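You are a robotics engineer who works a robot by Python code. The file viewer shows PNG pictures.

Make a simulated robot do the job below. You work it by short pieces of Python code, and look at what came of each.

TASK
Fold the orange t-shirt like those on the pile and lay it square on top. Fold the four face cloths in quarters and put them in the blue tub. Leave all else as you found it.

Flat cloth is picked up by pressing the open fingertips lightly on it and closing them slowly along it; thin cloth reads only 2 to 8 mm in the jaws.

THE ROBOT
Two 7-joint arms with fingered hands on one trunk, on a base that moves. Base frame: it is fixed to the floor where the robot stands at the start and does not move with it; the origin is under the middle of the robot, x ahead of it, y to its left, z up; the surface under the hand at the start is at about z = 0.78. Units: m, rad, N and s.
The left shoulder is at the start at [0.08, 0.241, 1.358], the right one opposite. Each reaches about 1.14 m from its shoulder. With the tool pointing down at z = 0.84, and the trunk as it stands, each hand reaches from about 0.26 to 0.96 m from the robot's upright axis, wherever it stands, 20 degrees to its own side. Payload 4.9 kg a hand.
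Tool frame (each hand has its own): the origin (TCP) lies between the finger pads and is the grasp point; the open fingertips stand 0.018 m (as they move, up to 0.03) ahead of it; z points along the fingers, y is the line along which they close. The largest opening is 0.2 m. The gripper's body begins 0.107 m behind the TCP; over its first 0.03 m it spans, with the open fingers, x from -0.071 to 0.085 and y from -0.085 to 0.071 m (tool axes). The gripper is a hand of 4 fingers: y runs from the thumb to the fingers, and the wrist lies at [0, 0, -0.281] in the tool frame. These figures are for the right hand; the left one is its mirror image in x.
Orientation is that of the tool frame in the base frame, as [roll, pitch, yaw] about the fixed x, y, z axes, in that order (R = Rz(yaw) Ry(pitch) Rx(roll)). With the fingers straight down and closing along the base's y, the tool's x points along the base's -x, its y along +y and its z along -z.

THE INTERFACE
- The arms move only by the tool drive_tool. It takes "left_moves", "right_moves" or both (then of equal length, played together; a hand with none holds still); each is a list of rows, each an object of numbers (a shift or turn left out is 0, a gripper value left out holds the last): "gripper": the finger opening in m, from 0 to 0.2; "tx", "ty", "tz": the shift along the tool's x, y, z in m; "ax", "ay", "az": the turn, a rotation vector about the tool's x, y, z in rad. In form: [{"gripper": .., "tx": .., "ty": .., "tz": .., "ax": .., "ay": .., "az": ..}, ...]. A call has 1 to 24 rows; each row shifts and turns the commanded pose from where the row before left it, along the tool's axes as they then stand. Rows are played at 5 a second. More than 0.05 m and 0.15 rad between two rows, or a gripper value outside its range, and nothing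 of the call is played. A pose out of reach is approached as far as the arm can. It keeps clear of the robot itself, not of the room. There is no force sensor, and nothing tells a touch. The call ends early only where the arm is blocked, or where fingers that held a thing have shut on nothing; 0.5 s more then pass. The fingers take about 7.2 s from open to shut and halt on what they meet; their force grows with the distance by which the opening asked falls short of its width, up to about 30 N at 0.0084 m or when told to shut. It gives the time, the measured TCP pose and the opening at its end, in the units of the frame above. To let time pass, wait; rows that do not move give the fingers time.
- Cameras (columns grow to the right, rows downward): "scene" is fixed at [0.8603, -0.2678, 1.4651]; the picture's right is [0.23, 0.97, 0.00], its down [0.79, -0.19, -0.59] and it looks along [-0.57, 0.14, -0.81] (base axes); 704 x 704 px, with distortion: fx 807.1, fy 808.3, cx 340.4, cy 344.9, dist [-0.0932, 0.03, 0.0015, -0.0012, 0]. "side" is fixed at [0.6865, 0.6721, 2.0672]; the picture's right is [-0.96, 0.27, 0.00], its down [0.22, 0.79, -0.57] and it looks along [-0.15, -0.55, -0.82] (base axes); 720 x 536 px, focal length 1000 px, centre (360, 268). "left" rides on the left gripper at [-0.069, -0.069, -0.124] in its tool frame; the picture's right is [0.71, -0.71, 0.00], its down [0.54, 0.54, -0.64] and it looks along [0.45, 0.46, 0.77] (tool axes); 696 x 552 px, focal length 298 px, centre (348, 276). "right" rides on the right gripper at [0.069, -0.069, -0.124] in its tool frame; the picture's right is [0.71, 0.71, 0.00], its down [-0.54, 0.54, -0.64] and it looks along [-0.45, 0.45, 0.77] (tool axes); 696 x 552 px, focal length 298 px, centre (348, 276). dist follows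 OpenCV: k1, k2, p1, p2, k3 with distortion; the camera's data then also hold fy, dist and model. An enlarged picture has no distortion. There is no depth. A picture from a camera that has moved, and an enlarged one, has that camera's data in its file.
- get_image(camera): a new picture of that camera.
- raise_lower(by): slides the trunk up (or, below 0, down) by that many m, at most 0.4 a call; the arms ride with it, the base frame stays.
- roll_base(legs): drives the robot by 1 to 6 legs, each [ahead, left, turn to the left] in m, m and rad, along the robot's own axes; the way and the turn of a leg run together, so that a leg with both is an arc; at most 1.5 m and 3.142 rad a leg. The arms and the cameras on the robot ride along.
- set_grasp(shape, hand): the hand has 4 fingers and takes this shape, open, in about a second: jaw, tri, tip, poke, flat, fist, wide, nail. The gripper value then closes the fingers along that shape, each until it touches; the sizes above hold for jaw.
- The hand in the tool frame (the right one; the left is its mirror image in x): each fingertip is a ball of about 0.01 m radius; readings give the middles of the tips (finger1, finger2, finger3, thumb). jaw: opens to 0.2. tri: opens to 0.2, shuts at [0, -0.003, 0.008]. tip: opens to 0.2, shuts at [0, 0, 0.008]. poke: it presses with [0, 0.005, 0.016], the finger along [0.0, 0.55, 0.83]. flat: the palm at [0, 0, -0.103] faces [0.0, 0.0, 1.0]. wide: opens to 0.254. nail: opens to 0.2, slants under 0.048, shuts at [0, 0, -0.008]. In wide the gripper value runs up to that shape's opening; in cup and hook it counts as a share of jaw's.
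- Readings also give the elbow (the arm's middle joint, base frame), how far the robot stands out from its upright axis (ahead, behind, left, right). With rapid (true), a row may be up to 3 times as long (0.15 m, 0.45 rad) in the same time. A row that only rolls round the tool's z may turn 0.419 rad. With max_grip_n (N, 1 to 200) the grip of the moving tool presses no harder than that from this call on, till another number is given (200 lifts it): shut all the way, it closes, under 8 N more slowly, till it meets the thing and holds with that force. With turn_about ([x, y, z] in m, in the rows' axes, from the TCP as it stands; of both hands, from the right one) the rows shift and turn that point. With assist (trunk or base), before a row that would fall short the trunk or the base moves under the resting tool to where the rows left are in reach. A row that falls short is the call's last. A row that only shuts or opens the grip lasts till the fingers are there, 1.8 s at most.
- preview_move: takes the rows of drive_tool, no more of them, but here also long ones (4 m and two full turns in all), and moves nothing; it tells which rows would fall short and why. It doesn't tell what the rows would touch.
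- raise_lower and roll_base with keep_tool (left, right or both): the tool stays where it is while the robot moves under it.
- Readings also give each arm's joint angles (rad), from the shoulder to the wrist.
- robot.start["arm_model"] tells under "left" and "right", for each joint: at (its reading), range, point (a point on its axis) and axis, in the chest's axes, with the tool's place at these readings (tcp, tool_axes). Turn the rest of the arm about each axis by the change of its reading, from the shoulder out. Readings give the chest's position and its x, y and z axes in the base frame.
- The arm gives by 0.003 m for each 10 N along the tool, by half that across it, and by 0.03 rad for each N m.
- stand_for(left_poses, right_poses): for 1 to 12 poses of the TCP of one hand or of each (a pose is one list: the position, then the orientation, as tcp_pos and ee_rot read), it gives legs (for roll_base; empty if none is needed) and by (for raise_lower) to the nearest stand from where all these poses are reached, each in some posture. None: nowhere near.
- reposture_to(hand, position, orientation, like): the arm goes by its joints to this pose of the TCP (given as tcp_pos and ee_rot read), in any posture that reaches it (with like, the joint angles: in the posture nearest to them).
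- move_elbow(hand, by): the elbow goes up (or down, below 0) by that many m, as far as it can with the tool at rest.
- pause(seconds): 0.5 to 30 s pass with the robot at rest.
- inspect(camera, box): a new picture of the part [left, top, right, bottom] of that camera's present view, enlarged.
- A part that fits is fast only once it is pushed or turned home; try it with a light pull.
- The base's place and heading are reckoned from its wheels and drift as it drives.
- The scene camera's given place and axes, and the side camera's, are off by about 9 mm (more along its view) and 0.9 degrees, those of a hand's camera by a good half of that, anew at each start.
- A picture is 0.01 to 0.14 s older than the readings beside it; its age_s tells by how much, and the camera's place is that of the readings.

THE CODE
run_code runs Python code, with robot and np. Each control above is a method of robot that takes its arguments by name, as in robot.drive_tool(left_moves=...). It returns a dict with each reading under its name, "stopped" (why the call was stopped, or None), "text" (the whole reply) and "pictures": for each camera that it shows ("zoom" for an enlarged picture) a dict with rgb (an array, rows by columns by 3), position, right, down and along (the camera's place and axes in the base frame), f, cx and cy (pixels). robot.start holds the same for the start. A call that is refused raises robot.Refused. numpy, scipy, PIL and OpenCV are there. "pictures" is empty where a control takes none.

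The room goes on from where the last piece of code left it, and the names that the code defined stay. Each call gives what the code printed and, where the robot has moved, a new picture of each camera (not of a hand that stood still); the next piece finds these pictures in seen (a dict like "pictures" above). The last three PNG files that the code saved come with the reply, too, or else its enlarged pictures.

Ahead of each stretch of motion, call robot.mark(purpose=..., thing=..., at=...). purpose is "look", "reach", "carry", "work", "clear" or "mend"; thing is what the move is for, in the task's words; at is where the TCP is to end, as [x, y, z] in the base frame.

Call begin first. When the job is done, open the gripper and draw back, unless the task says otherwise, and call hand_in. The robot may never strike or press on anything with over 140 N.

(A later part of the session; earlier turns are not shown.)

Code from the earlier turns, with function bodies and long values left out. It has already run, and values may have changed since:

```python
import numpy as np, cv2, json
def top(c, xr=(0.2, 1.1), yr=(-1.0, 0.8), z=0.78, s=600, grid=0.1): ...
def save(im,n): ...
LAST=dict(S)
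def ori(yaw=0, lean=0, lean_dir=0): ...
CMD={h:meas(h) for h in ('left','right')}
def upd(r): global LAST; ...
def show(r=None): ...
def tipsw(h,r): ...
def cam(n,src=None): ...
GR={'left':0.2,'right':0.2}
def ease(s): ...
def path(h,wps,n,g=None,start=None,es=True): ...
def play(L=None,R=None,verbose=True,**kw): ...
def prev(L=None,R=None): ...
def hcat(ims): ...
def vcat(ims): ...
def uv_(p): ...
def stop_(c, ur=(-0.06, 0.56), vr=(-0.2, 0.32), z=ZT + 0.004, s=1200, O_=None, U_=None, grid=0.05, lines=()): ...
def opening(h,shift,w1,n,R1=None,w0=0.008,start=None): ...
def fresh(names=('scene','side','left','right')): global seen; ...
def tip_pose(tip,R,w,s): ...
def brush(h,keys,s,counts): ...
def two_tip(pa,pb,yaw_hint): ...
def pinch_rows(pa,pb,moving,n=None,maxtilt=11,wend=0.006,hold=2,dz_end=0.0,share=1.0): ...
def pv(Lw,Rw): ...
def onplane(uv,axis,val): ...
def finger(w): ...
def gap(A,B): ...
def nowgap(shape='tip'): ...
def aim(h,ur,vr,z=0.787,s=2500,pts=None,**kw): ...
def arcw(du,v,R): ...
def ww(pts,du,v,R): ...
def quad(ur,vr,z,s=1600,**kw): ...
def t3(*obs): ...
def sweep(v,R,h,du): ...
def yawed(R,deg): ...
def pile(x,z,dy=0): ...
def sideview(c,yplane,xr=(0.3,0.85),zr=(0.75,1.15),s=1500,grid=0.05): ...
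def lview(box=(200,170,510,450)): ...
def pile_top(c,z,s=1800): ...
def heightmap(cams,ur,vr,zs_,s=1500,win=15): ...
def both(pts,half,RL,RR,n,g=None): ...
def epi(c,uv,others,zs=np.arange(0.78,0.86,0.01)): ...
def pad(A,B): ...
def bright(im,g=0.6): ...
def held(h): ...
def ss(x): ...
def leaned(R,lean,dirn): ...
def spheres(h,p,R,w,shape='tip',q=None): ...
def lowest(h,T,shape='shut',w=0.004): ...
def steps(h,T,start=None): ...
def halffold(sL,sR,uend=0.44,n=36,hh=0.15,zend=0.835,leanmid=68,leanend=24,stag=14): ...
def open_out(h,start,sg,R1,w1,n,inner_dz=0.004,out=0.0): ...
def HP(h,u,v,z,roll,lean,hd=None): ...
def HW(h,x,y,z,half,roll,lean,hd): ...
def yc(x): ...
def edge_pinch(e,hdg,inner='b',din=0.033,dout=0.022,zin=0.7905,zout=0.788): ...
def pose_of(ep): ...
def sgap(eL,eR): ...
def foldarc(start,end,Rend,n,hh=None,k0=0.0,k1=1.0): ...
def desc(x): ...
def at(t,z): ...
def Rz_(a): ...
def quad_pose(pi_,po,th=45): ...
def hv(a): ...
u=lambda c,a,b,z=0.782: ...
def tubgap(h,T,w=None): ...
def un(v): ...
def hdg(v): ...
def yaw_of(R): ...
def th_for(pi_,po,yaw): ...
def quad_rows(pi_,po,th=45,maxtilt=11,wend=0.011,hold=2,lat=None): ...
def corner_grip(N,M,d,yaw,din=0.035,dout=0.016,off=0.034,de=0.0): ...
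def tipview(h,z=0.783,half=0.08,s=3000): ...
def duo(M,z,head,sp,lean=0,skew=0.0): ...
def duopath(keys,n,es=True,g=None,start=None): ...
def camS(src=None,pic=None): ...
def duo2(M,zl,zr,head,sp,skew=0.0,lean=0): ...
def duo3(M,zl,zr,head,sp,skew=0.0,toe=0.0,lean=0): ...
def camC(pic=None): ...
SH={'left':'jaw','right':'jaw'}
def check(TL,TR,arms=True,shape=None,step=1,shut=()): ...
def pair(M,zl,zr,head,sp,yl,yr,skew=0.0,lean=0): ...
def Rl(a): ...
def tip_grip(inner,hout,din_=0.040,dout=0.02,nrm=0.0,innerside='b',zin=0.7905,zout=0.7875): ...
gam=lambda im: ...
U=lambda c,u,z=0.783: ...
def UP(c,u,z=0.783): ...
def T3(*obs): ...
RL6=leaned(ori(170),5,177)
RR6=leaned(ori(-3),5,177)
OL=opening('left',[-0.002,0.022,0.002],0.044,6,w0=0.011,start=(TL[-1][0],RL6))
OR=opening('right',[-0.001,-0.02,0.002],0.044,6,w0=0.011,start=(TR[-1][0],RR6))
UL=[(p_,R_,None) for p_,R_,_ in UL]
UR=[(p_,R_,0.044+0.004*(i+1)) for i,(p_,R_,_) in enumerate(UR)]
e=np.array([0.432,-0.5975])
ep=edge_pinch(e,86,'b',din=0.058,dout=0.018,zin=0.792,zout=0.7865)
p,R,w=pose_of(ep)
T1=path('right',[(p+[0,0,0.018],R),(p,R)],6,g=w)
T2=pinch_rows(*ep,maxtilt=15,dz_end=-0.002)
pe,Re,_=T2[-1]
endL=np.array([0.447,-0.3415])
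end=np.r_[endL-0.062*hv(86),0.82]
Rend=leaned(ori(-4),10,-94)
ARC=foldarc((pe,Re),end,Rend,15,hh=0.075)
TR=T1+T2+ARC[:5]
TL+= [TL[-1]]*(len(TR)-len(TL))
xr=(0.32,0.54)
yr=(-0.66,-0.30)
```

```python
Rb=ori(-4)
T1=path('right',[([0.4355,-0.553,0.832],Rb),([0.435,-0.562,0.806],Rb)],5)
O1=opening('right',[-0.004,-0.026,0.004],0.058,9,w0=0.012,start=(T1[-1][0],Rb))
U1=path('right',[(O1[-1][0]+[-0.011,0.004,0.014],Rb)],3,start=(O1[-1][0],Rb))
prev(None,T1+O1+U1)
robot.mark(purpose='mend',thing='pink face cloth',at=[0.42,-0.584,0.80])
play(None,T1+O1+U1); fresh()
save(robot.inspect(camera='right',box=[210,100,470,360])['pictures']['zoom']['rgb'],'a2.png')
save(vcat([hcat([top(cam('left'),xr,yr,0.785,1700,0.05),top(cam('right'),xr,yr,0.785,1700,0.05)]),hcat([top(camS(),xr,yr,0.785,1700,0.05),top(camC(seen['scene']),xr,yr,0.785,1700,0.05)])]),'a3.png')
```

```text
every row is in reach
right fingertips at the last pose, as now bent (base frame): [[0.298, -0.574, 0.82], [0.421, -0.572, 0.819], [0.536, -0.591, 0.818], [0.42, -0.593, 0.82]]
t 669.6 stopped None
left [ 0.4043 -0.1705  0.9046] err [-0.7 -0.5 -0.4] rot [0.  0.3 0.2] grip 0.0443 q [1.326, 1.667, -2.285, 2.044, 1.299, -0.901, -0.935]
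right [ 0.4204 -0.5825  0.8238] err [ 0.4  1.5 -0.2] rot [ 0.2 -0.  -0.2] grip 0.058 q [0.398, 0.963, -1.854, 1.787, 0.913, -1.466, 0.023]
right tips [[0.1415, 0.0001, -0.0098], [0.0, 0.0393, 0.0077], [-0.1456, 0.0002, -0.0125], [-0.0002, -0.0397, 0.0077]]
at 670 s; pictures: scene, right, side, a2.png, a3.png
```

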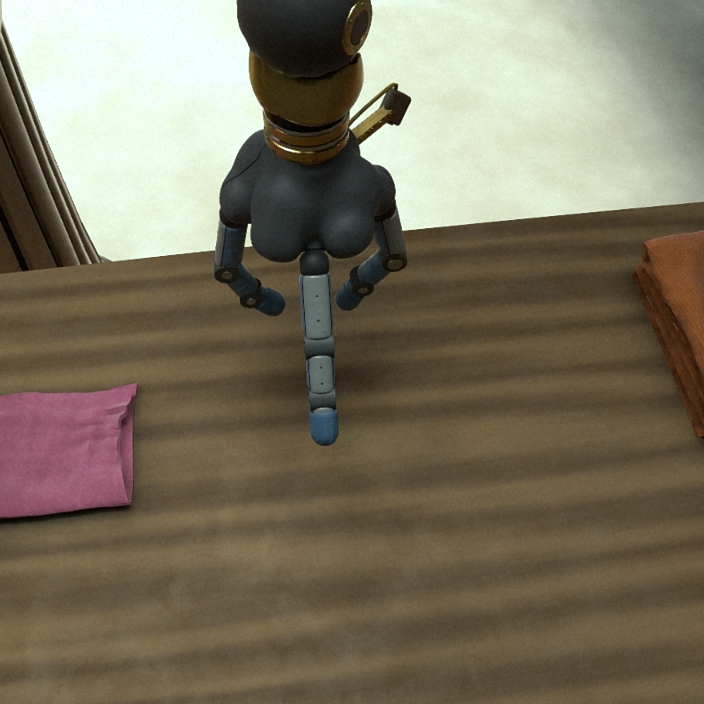

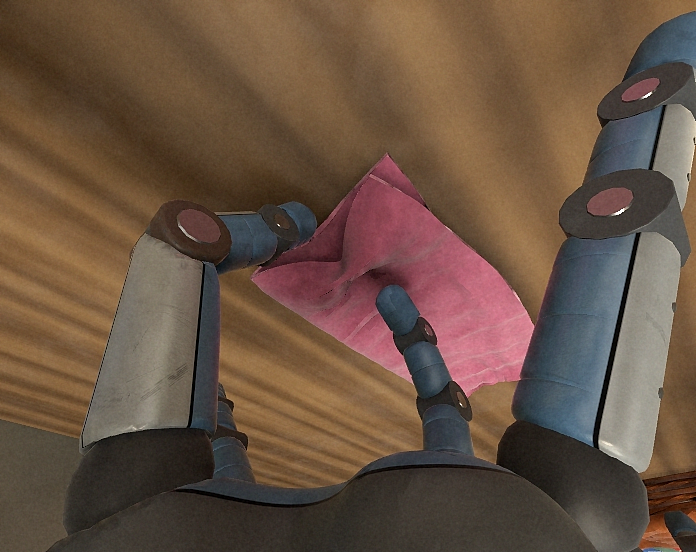

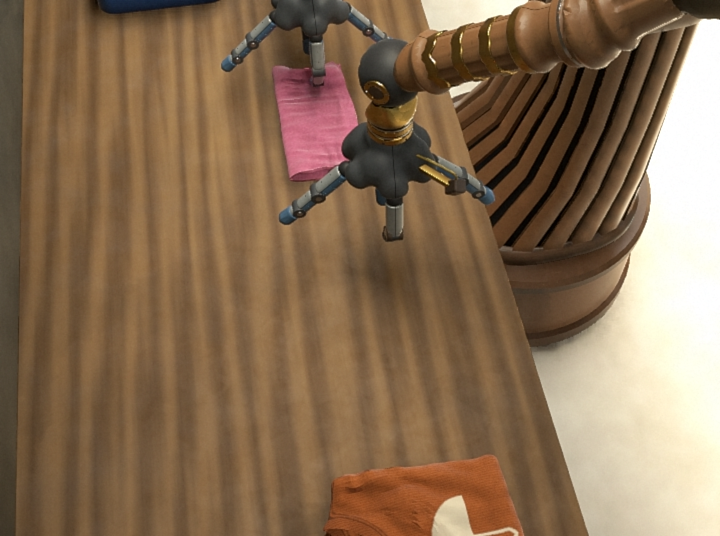

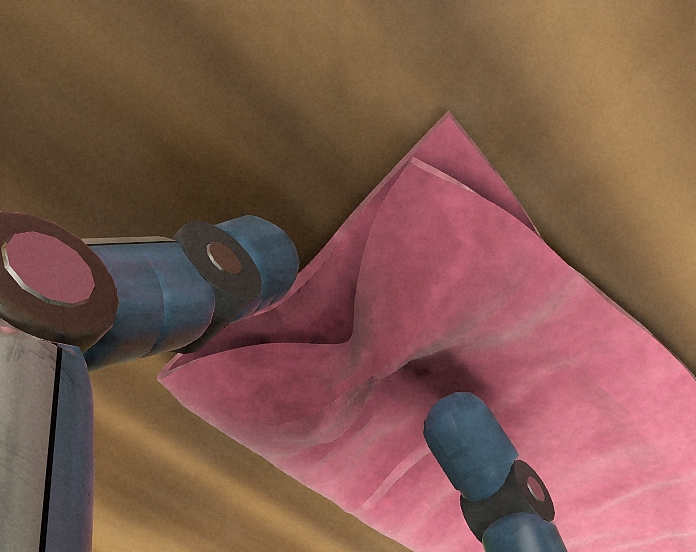

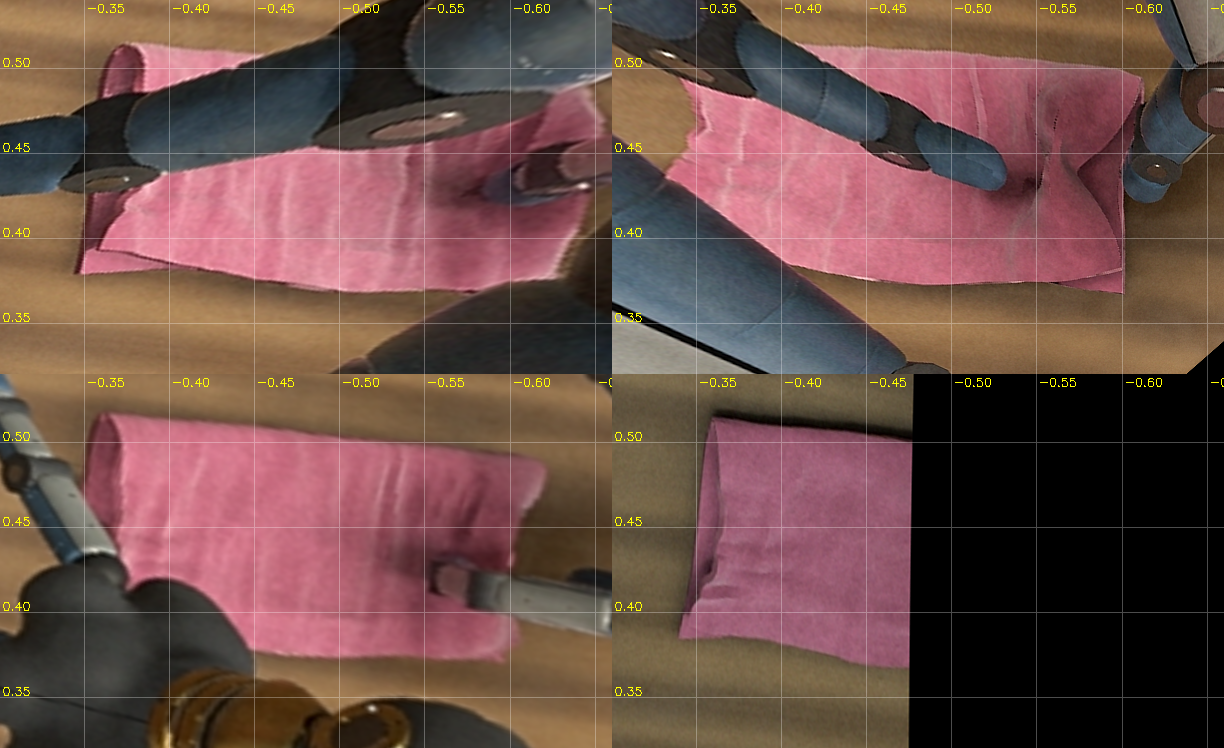

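```python
e=np.array([0.417,-0.601])
ep=edge_pinch(e,87,'b',din=0.064,dout=0.016,zin=0.7925,zout=0.786)
p,R,w=pose_of(ep); print(p,yaw_of(R),w)
T1=path('right',[(p,R)],4,g=w); T2=pinch_rows(*ep,maxtilt=15,dz_end=-0.003); print(len(T2))
prev(None,T1+T2)
play(None,T1+T2[:6]); fresh()
save(robot.inspect(camera='right',box=[240,130,450,340])['pictures']['zoom']['rgb'],'a2.png')
print(tipsw('right',LAST).round(4))
```

```text
[ 0.4182 -0.5777  0.7972] -2.999999999999986 0.06026362812631879
15
every row is in reach
right fingertips at the last pose, as now bent (base frame): [[0.278, -0.545, 0.803], [0.422, -0.511, 0.796], [0.566, -0.561, 0.806], [0.418, -0.586, 0.776]]
t 672.1 stopped None
left [ 0.4042 -0.1708  0.9047] err [-0.8 -0.8 -0.3] rot [0.  0.3 0.2] grip 0.0443 q [1.326, 1.667, -2.283, 2.044, 1.3, -0.901, -0.935]
right [ 0.4199 -0.5639  0.7984] err [1.  0.2 2.6] rot [-0.3 -0.1 -0. ] grip 0.017 q [0.438, 0.922, -1.883, 1.765, 0.869, -1.326, -0.035]
right tips [[0.1224, 0.0002, 0.0036], [0.0002, 0.0097, 0.003], [-0.1237, -0.0005, 0.0018], [0.0, -0.0148, 0.0061]]
[[ 0.2977 -0.5568  0.7946]
 [ 0.4202 -0.5539  0.7966]
 [ 0.5434 -0.5707  0.7968]
 [ 0.4192 -0.5779  0.7906]]
at 672 s; pictures: scene, right, side, a2.png
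```

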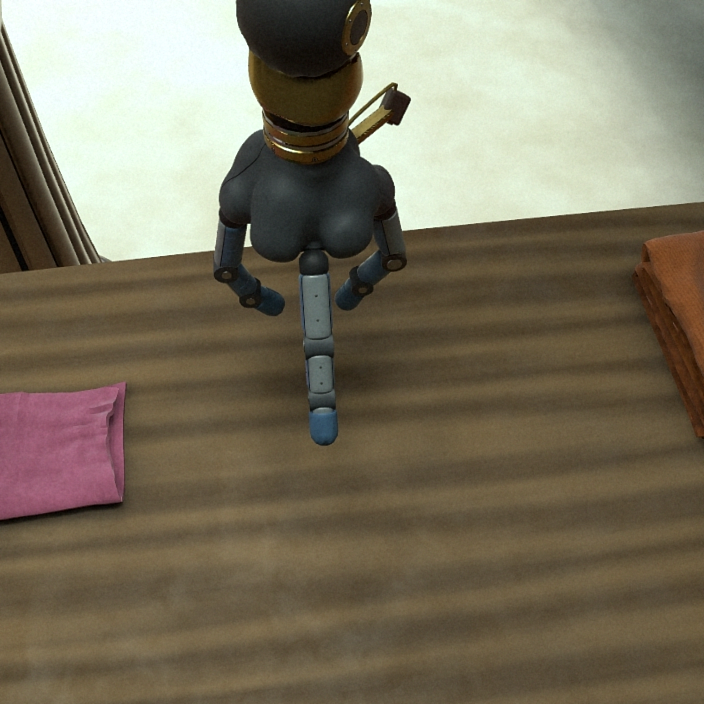

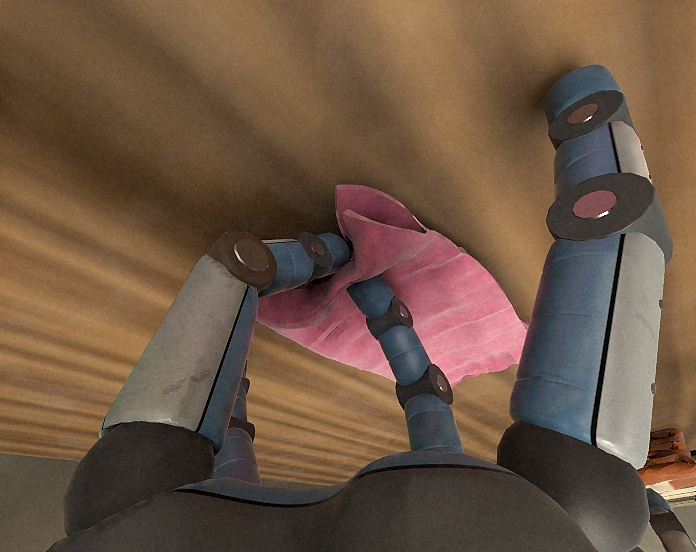

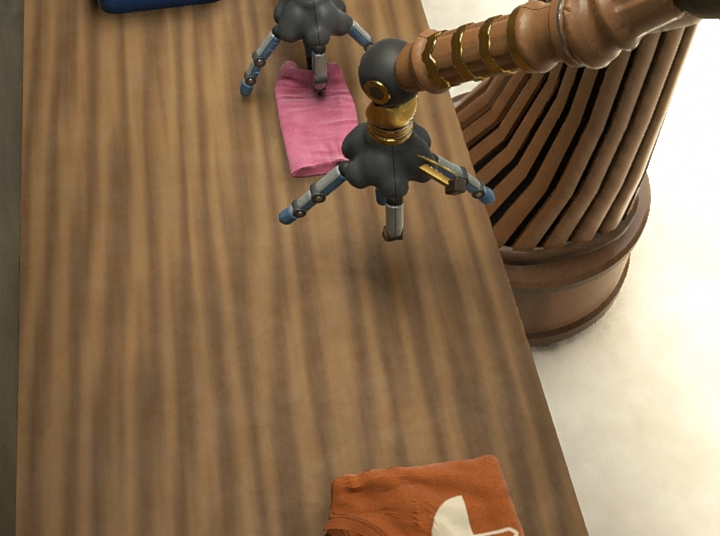

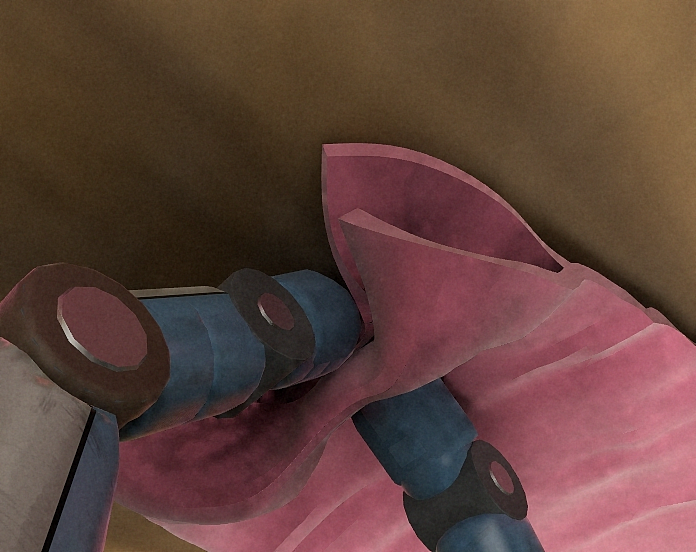

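```python
pc,Rc=CMD['right']
Tc=[(pc+[0,0.0005*i,-0.0003*i],Rc,g) for i,g in enumerate((0.026,0.02,0.014,0.008,0.002,0.0,0.0))]
pe=Tc[-1][0]
endL=np.array([0.432,-0.357]); end=np.r_[endL-0.058*hv(87),0.82]; Rend=leaned(ori(-3),10,-93)
ARC=foldarc((pe,Rc),end,Rend,15,hh=0.075)
prev(None,Tc+ARC)
robot.mark(purpose='work',thing='pink face cloth',at=end.round(3).tolist())
play(None,Tc+ARC[:4]); fresh()
save(robot.inspect(camera='right',box=[220,90,470,340])['pictures']['zoom']['rgb'],'a2.png')
```

```text
every row is in reach
right fingertips at the last pose, as now bent (base frame): [[0.307, -0.407, 0.816], [0.43, -0.403, 0.813], [0.553, -0.42, 0.816], [0.429, -0.428, 0.816]]
t 675.6 stopped None
left [ 0.4043 -0.1706  0.9046] err [-0.7 -0.6 -0.4] rot [0.  0.3 0.2] grip 0.0443 q [1.326, 1.667, -2.283, 2.044, 1.3, -0.901, -0.935]
right [ 0.4207 -0.5438  0.8452] err [ 0.7  1.7 -0.6] rot [ 0.1  0.1 -0.1] grip 0.0226 q [0.365, 0.967, -1.806, 1.799, 0.929, -1.421, 0.016]
right tips [[0.1161, 0.0001, 0.0061], [-0.0002, 0.0107, 0.0025], [-0.1148, 0.0, 0.0062], [0.0003, -0.0119, 0.004]]
at 676 s; pictures: scene, right, side, a2.png
```

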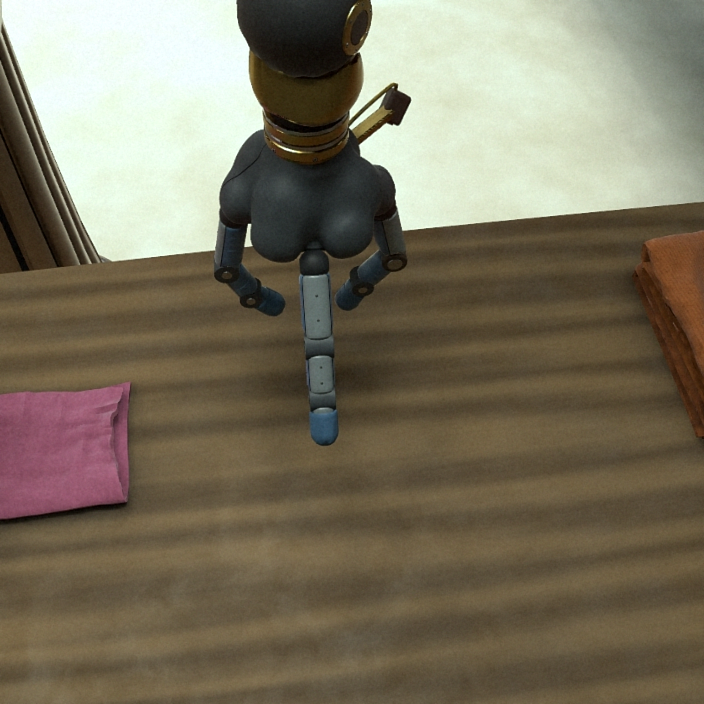

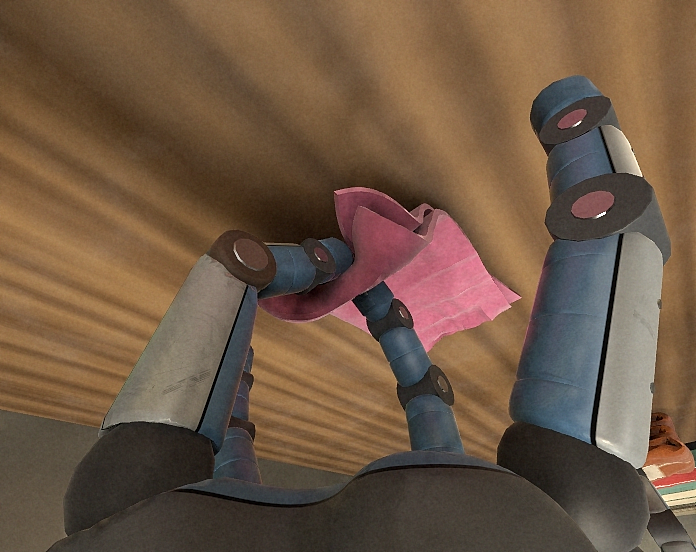

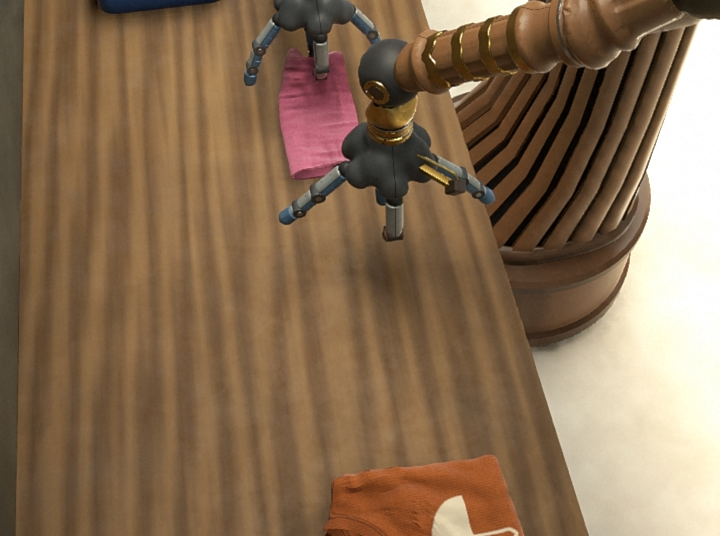

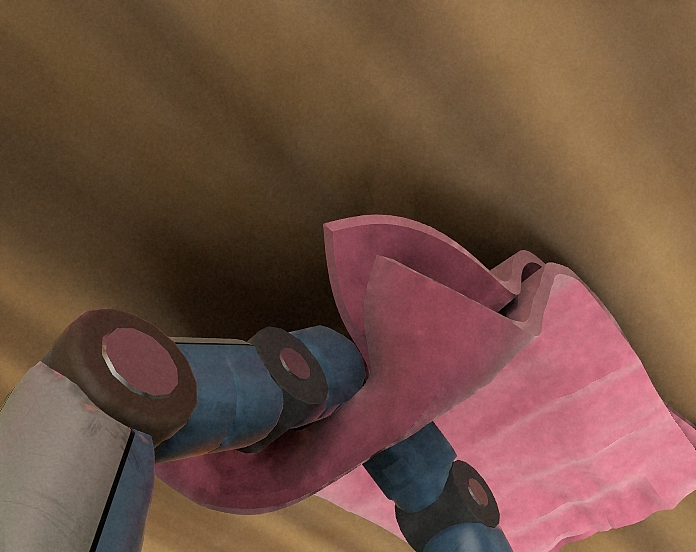

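```python
end=np.r_[endL-0.06*hv(87),0.825]; Rend=leaned(ori(-3),24,-93)
ARC=foldarc((pe,Rc),end,Rend,16,hh=0.078,k0=0.3)
TR=ARC[4:]; 
for t in TR[::2]: print(t[0].round(3))
TL=path('left',[([0.385,-0.10,0.92],leaned(ori(172),12,-110))],8); TL+=[TL[-1]]*(len(TR)-8)
prev(TL,TR); print(check(TL,TR,step=2,shut=('right',)))
```

```text
[ 0.421 -0.538  0.86 ]
[ 0.423 -0.507  0.882]
[ 0.425 -0.471  0.888]
[ 0.427 -0.44   0.874]
[ 0.428 -0.423  0.852]
[ 0.429 -0.417  0.832]
every row is in reach
left fingertips at the last pose, as now bent (base frame): [[0.241, -0.078, 0.939], [0.379, -0.134, 0.919], [0.527, -0.119, 0.925], [0.388, -0.072, 0.906]]
right fingertips at the last pose, as now bent (base frame): [[0.314, -0.412, 0.819], [0.43, -0.406, 0.818], [0.544, -0.424, 0.819], [0.429, -0.428, 0.826]]
gaps mm [237, 225, 201, 168, 142, 124, 121] q {'left': [1.49, 1.64, -2.2, 1.86, 1.7, -0.95, -1.48], 'right': [-0.42, 1.08, -1.62, 0.96, 1.16, -1.68, -0.05]}
121
at 676 s; pictures: scene, side
```

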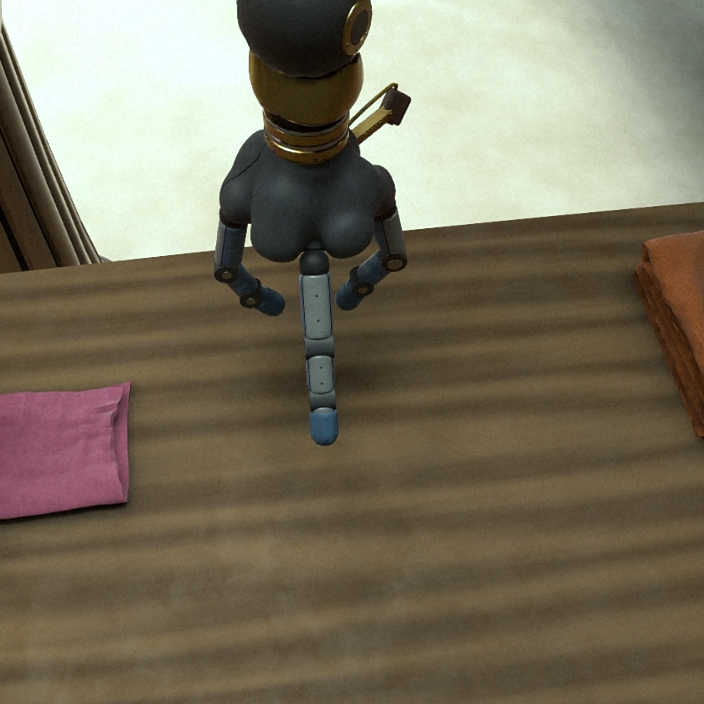

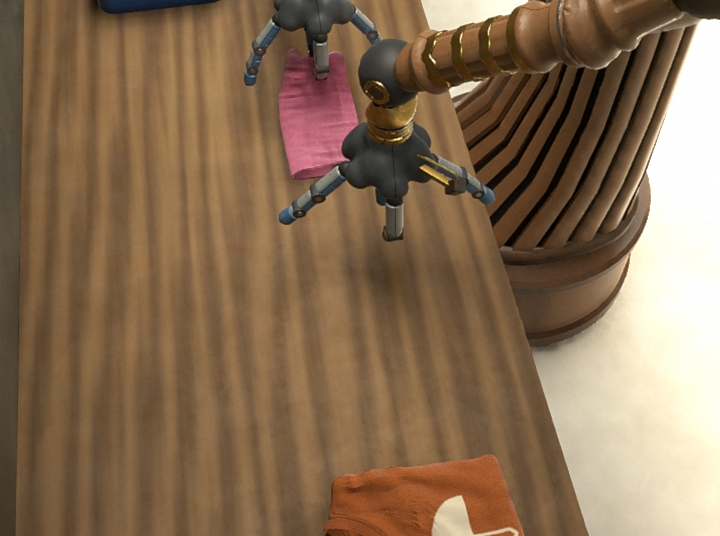

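```python
TL=path('left',[([0.35,-0.12,0.92],ori(172))],8); TL+=[TL[-1]]*(len(TR)-8)
prev(TL,TR); print(check(TL,TR,step=2,shut=('right',)))
play(TL,TR); fresh()
xr=(0.33,0.55); yr=(-0.55,-0.30)
save(vcat([hcat([top(cam('left'),xr,yr,0.79,2200,0.05),top(cam('right'),xr,yr,0.79,2200,0.05)]),hcat([top(camS(),xr,yr,0.79,2200,0.05),top(camC(seen['scene']),xr,yr,0.79,2200,0.05)])]),'a3.png')
save(robot.inspect(camera='right',box=[200,110,500,410])['pictures']['zoom']['rgb'],'a2.png')
```

```text
every row is in reach
left fingertips at the last pose, as now bent (base frame): [[0.205, -0.101, 0.933], [0.345, -0.153, 0.912], [0.492, -0.141, 0.931], [0.354, -0.09, 0.912]]
right fingertips at the last pose, as now bent (base frame): [[0.314, -0.412, 0.819], [0.43, -0.406, 0.818], [0.544, -0.424, 0.819], [0.429, -0.428, 0.826]]
gaps mm [236, 217, 188, 152, 114, 93, 91] q {'left': [1.47, 1.74, -2.32, 2.11, 1.3, -0.85, -1.04], 'right': [-0.42, 1.08, -1.62, 0.96, 1.16, -1.68, -0.05]}
91
t 679.3 stopped None
left [ 0.3498 -0.1215  0.9205] err [-0.2 -1.5  0.5] rot [0.  0.3 0.2] grip 0.0443 q [1.51, 1.691, -2.271, 2.107, 1.286, -0.916, -1.061]
right [ 0.4298 -0.4154  0.8242] err [ 0.9  1.5 -0.8] rot [-0.1  0.  -0.2] grip 0.0223 q [-0.435, 1.07, -1.599, 0.949, 1.141, -1.684, -0.054]
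left tips [[-0.1456, 0.0008, -0.0128], [0.0001, 0.0315, 0.008], [0.1446, 0.0001, -0.011], [-0.0002, -0.0322, 0.0073]]
right tips [[0.1161, 0.0001, 0.0061], [0.0002, 0.0106, 0.0022], [-0.1148, 0.0, 0.0062], [0.0003, -0.0119, 0.004]]
at 679 s; pictures: scene, right, left, side, a3.png, a2.png
```

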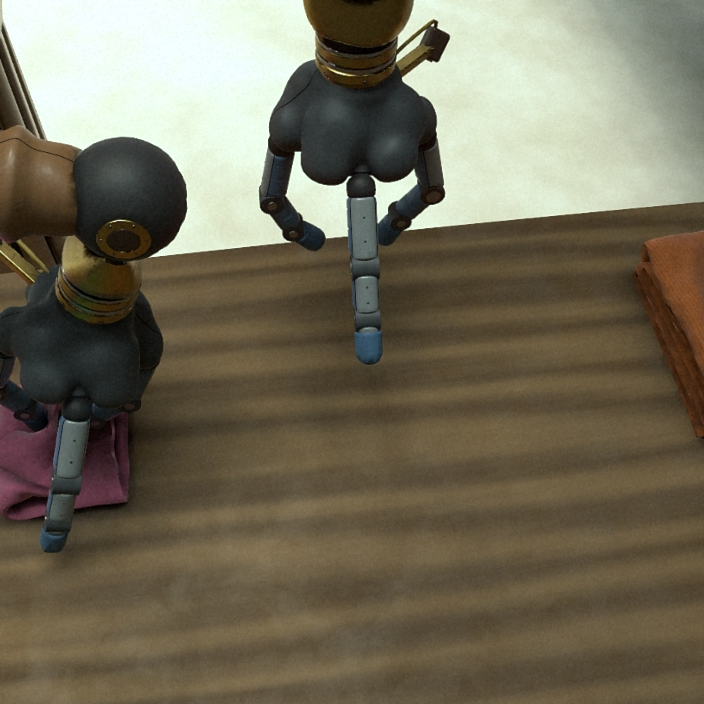

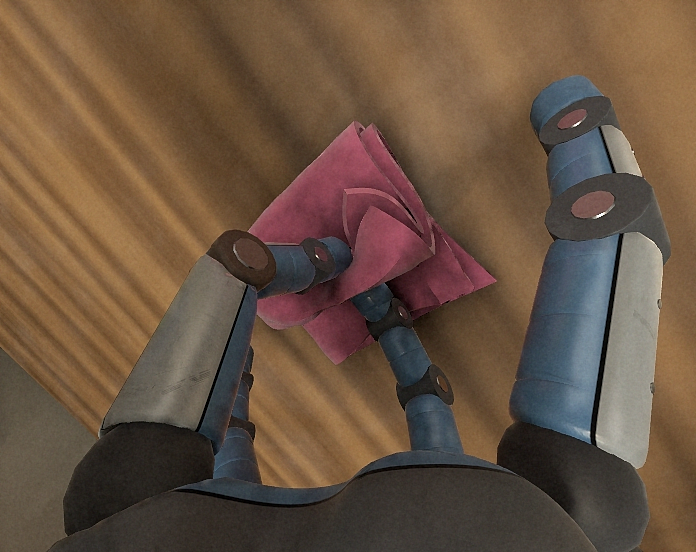

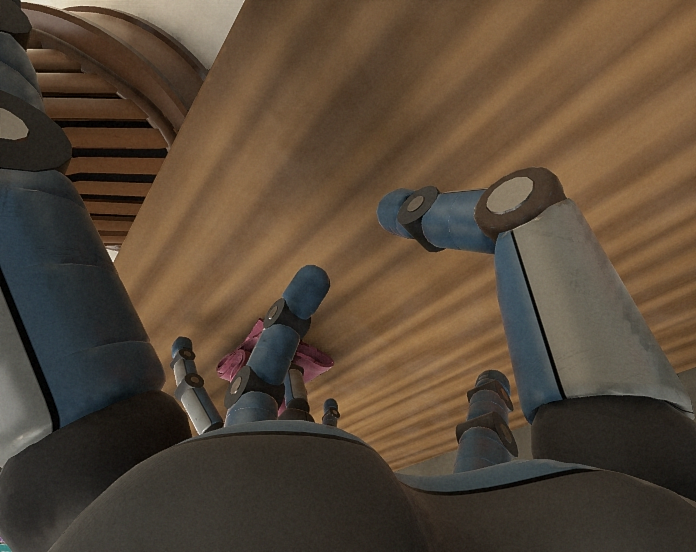

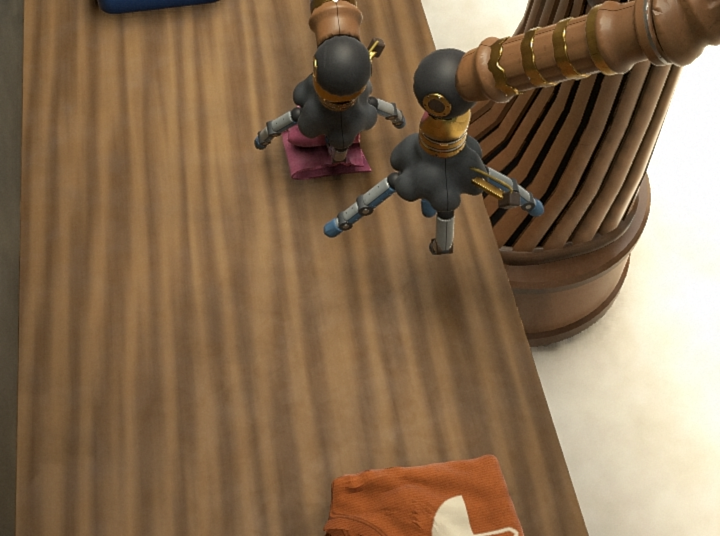

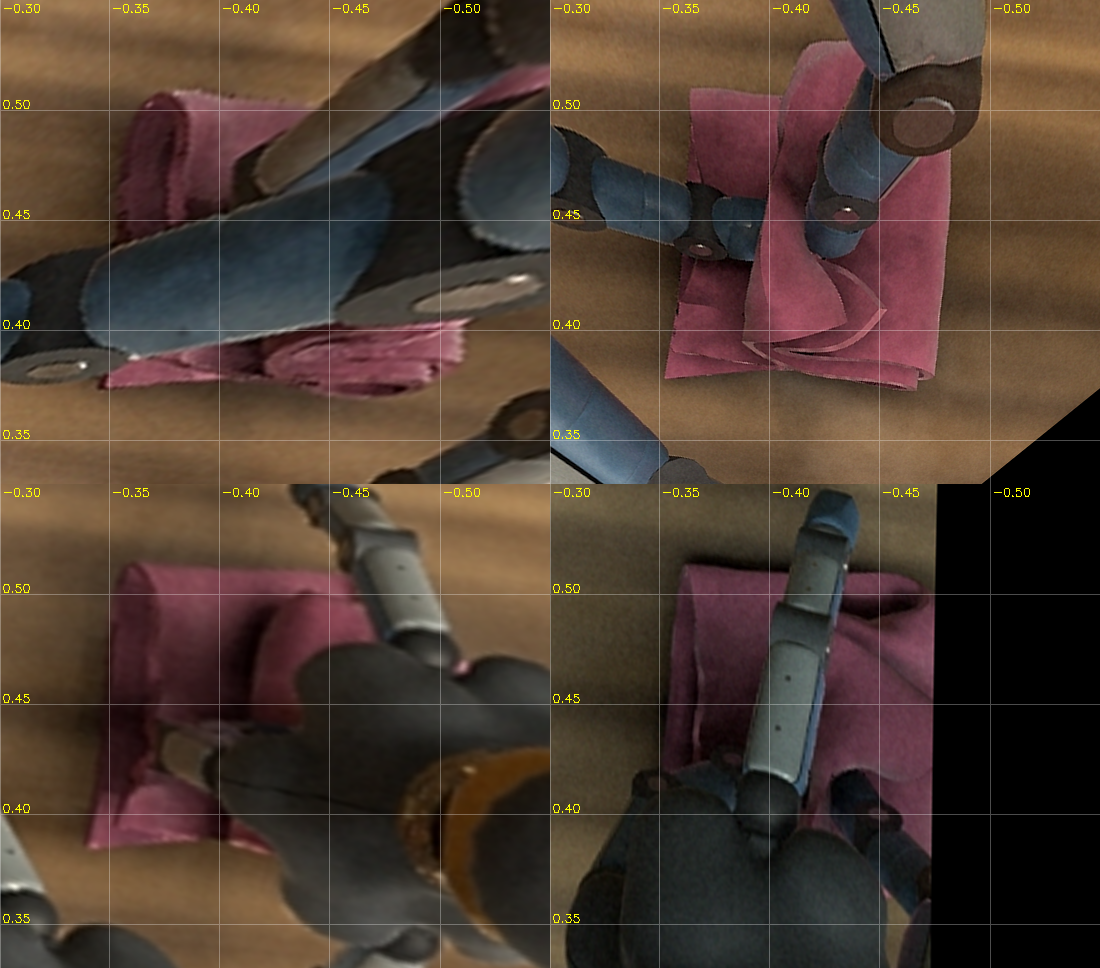

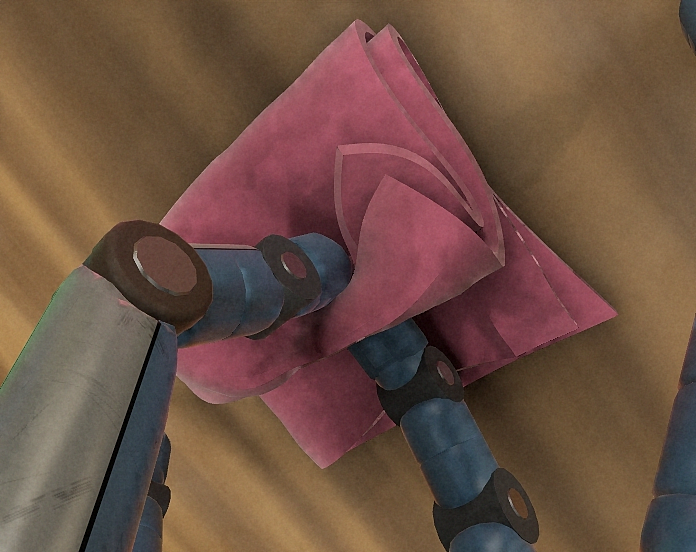

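```python
T0=path('right',[([0.429,-0.426,0.819],Rend)],3)
play(None,T0,verbose=False)
th0=CMD['right'][0]+Rend@np.array([0,-0.012,0.008]); print(th0)
Rl=lambda a: leaned(ori(-3),a,-93)
TB=brush('right',[(th0+[0,0.002,0.001],Rl(19),0.022),(th0+[0.001,0.03,0.003],Rl(9),0.04),(th0+[0.003,0.075,-0.002],Rl(0),0.05)],-1,[3,3,5])
for t in TB: print(t[0].round(3),t[2])
prev(None,TB); print(lowest('right',TB,'tip')); print(check(None,TB,step=3))
robot.mark(purpose='clear',thing='pink face cloth',at=TB[-1][0].round(3).tolist())
play(None,TB); fresh()
save(vcat([hcat([top(cam('left'),xr,yr,0.79,2200,0.05),top(cam('right'),xr,yr,0.79,2200,0.05)]),hcat([top(camS(),xr,yr,0.79,2200,0.05),top(camC(seen['scene']),xr,yr,0.79,2200,0.05)])]),'a3.png')
```

```text
[ 0.4283 -0.4402  0.8166]
[ 0.429 -0.423  0.819] 0.012
[ 0.429 -0.42   0.818] 0.016
[ 0.429 -0.416  0.818] 0.022
[ 0.43  -0.407  0.82 ] 0.028
[ 0.43  -0.393  0.821] 0.034
[ 0.431 -0.379  0.823] 0.04
[ 0.431 -0.369  0.823] 0.042
[ 0.432 -0.359  0.824] 0.044000000000000004
[ 0.432 -0.35   0.824] 0.046
[ 0.433 -0.34   0.823] 0.048
[ 0.433 -0.33   0.823] 0.05
every row is in reach
right fingertips at the last pose, as now bent (base frame): [[0.318, -0.323, 0.816], [0.435, -0.319, 0.82], [0.549, -0.335, 0.816], [0.433, -0.341, 0.818]]
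[0.795, 0.794, 0.793, 0.795, 0.797, 0.8, 0.801, 0.802, 0.803, 0.804, 0.804]
gaps mm [103, 117, 106, 92, 88] q {'left': [1.51, 1.69, -2.27, 2.11, 1.28, -0.92, -1.06], 'right': [-0.31, 1.02, -1.53, 1.14, 1.05, -1.38, -0.03]}
88
t 683.1 stopped None
left [ 0.3495 -0.1213  0.9205] err [-0.5 -1.3  0.5] rot [0.  0.3 0.2] grip 0.0443 q [1.51, 1.693, -2.269, 2.108, 1.288, -0.916, -1.063]
right [ 0.4336 -0.3291  0.8213] err [ 0.5  1.1 -1.3] rot [-0.1 -0.1 -0.1] grip 0.0499 q [-0.321, 1.031, -1.548, 1.126, 1.065, -1.365, -0.017]
right tips [[0.1465, 0.0, -0.013], [0.0005, 0.035, 0.0071], [-0.1459, -0.0007, -0.0131], [0.0001, -0.034, 0.0082]]
at 683 s; pictures: scene, right, side, a3.png
```

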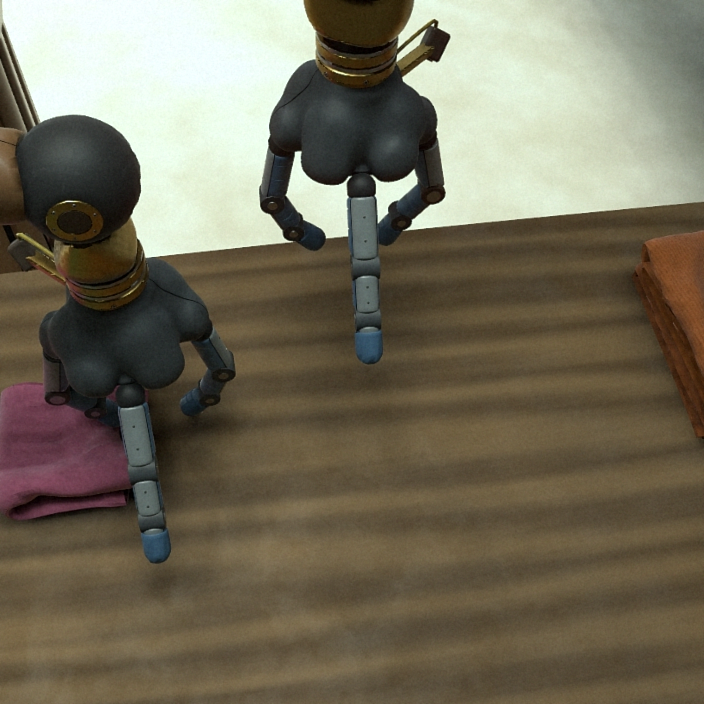

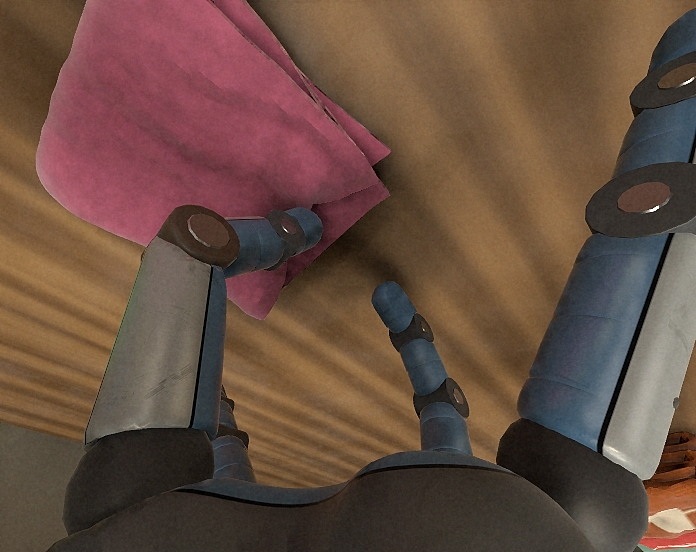

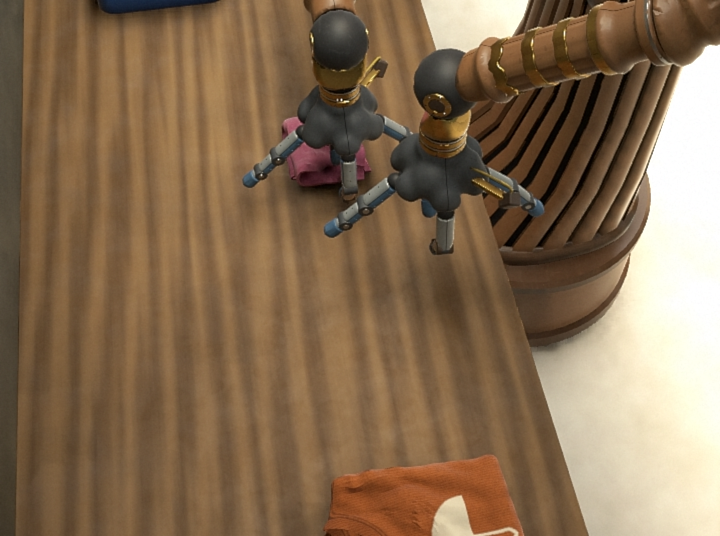

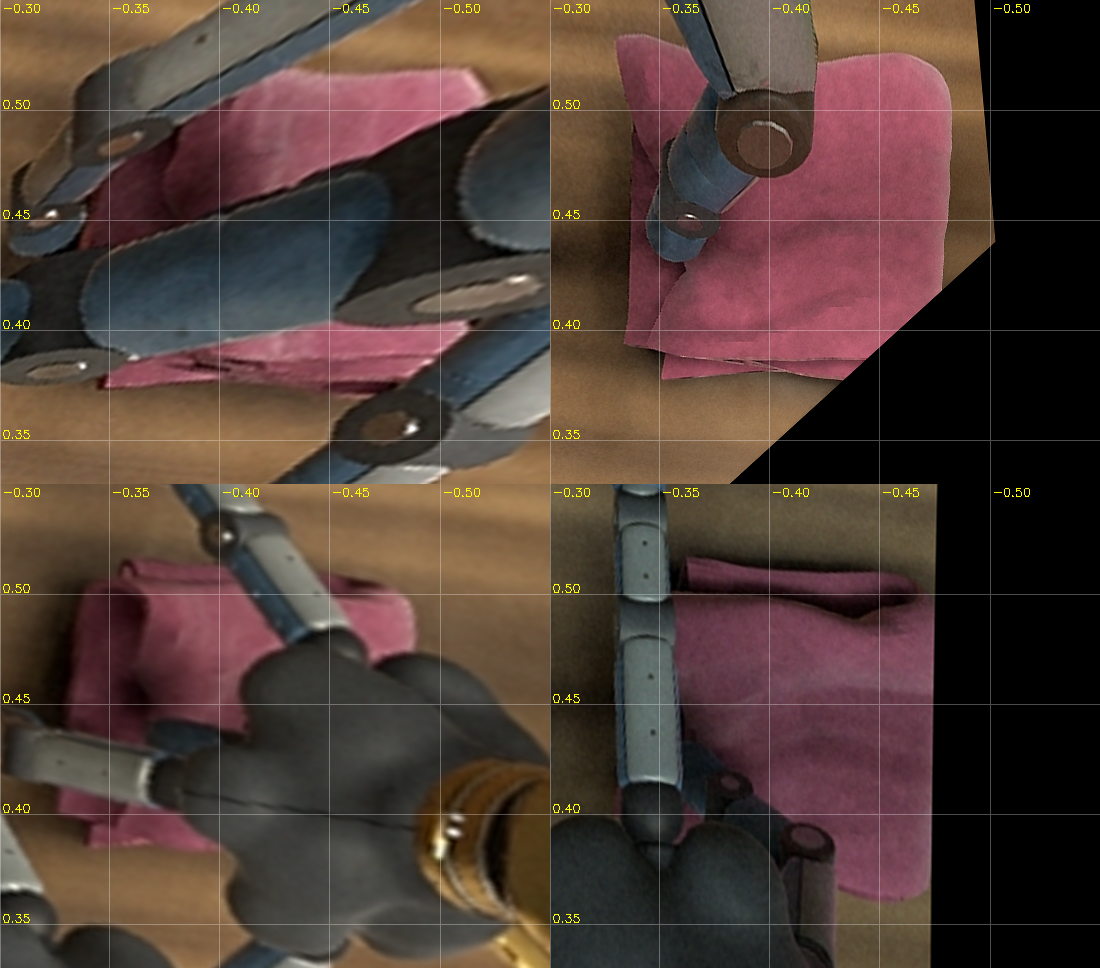

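```python
T=path('right',[([0.434,-0.337,0.86],ori(2)),([0.44,-0.43,0.895],ori(42))],9,g=0.09)
prev(None,T); print(check(None,T,step=2))
robot.mark(purpose='reach',thing='pink face cloth',at=[0.44,-0.468,0.802])
play(None,T,verbose=False)
upd(robot.set_grasp(shape='jaw',hand='right')); SH['right']='jaw'; GR['right']=0.2; show(); fresh()
save(vcat([hcat([top(cam('left'),xr,yr,0.79,2200,0.05),top(cam('right'),xr,yr,0.79,2200,0.05)]),hcat([top(camS(),xr,yr,0.79,2200,0.05),top(camC(seen['scene']),xr,yr,0.79,2200,0.05)])]),'a3.png')
save(robot.inspect(camera='side',box=[270,100,390,200])['pictures']['zoom']['rgb'],'a1.png')
```

```text
every row is in reach
right fingertips at the last pose, as now bent (base frame): [[0.332, -0.526, 0.907], [0.417, -0.402, 0.886], [0.549, -0.331, 0.907], [0.464, -0.454, 0.886]]
gaps mm [90, 104, 115, 143, 169] q {'left': [1.51, 1.69, -2.27, 2.11, 1.29, -0.92, -1.06], 'right': [-0.01, 1.15, -1.7, 1.55, 1.15, -1.44, -0.69]}
90
t 686.3 stopped None
left [ 0.3493 -0.1212  0.9203] err [-0.7 -1.2  0.3] rot [-0.1  0.3  0.2] grip 0.0443 q [1.511, 1.691, -2.271, 2.107, 1.286, -0.916, -1.063]
right [ 0.4406 -0.4287  0.8941] err [ 0.6  1.3 -0.9] rot [-0.2 -0.1 -0.1] grip 0.1913 q [-0.021, 1.145, -1.7, 1.536, 1.141, -1.44, -0.682]
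at 686 s; pictures: scene, right, side, a3.png, a1.png
```

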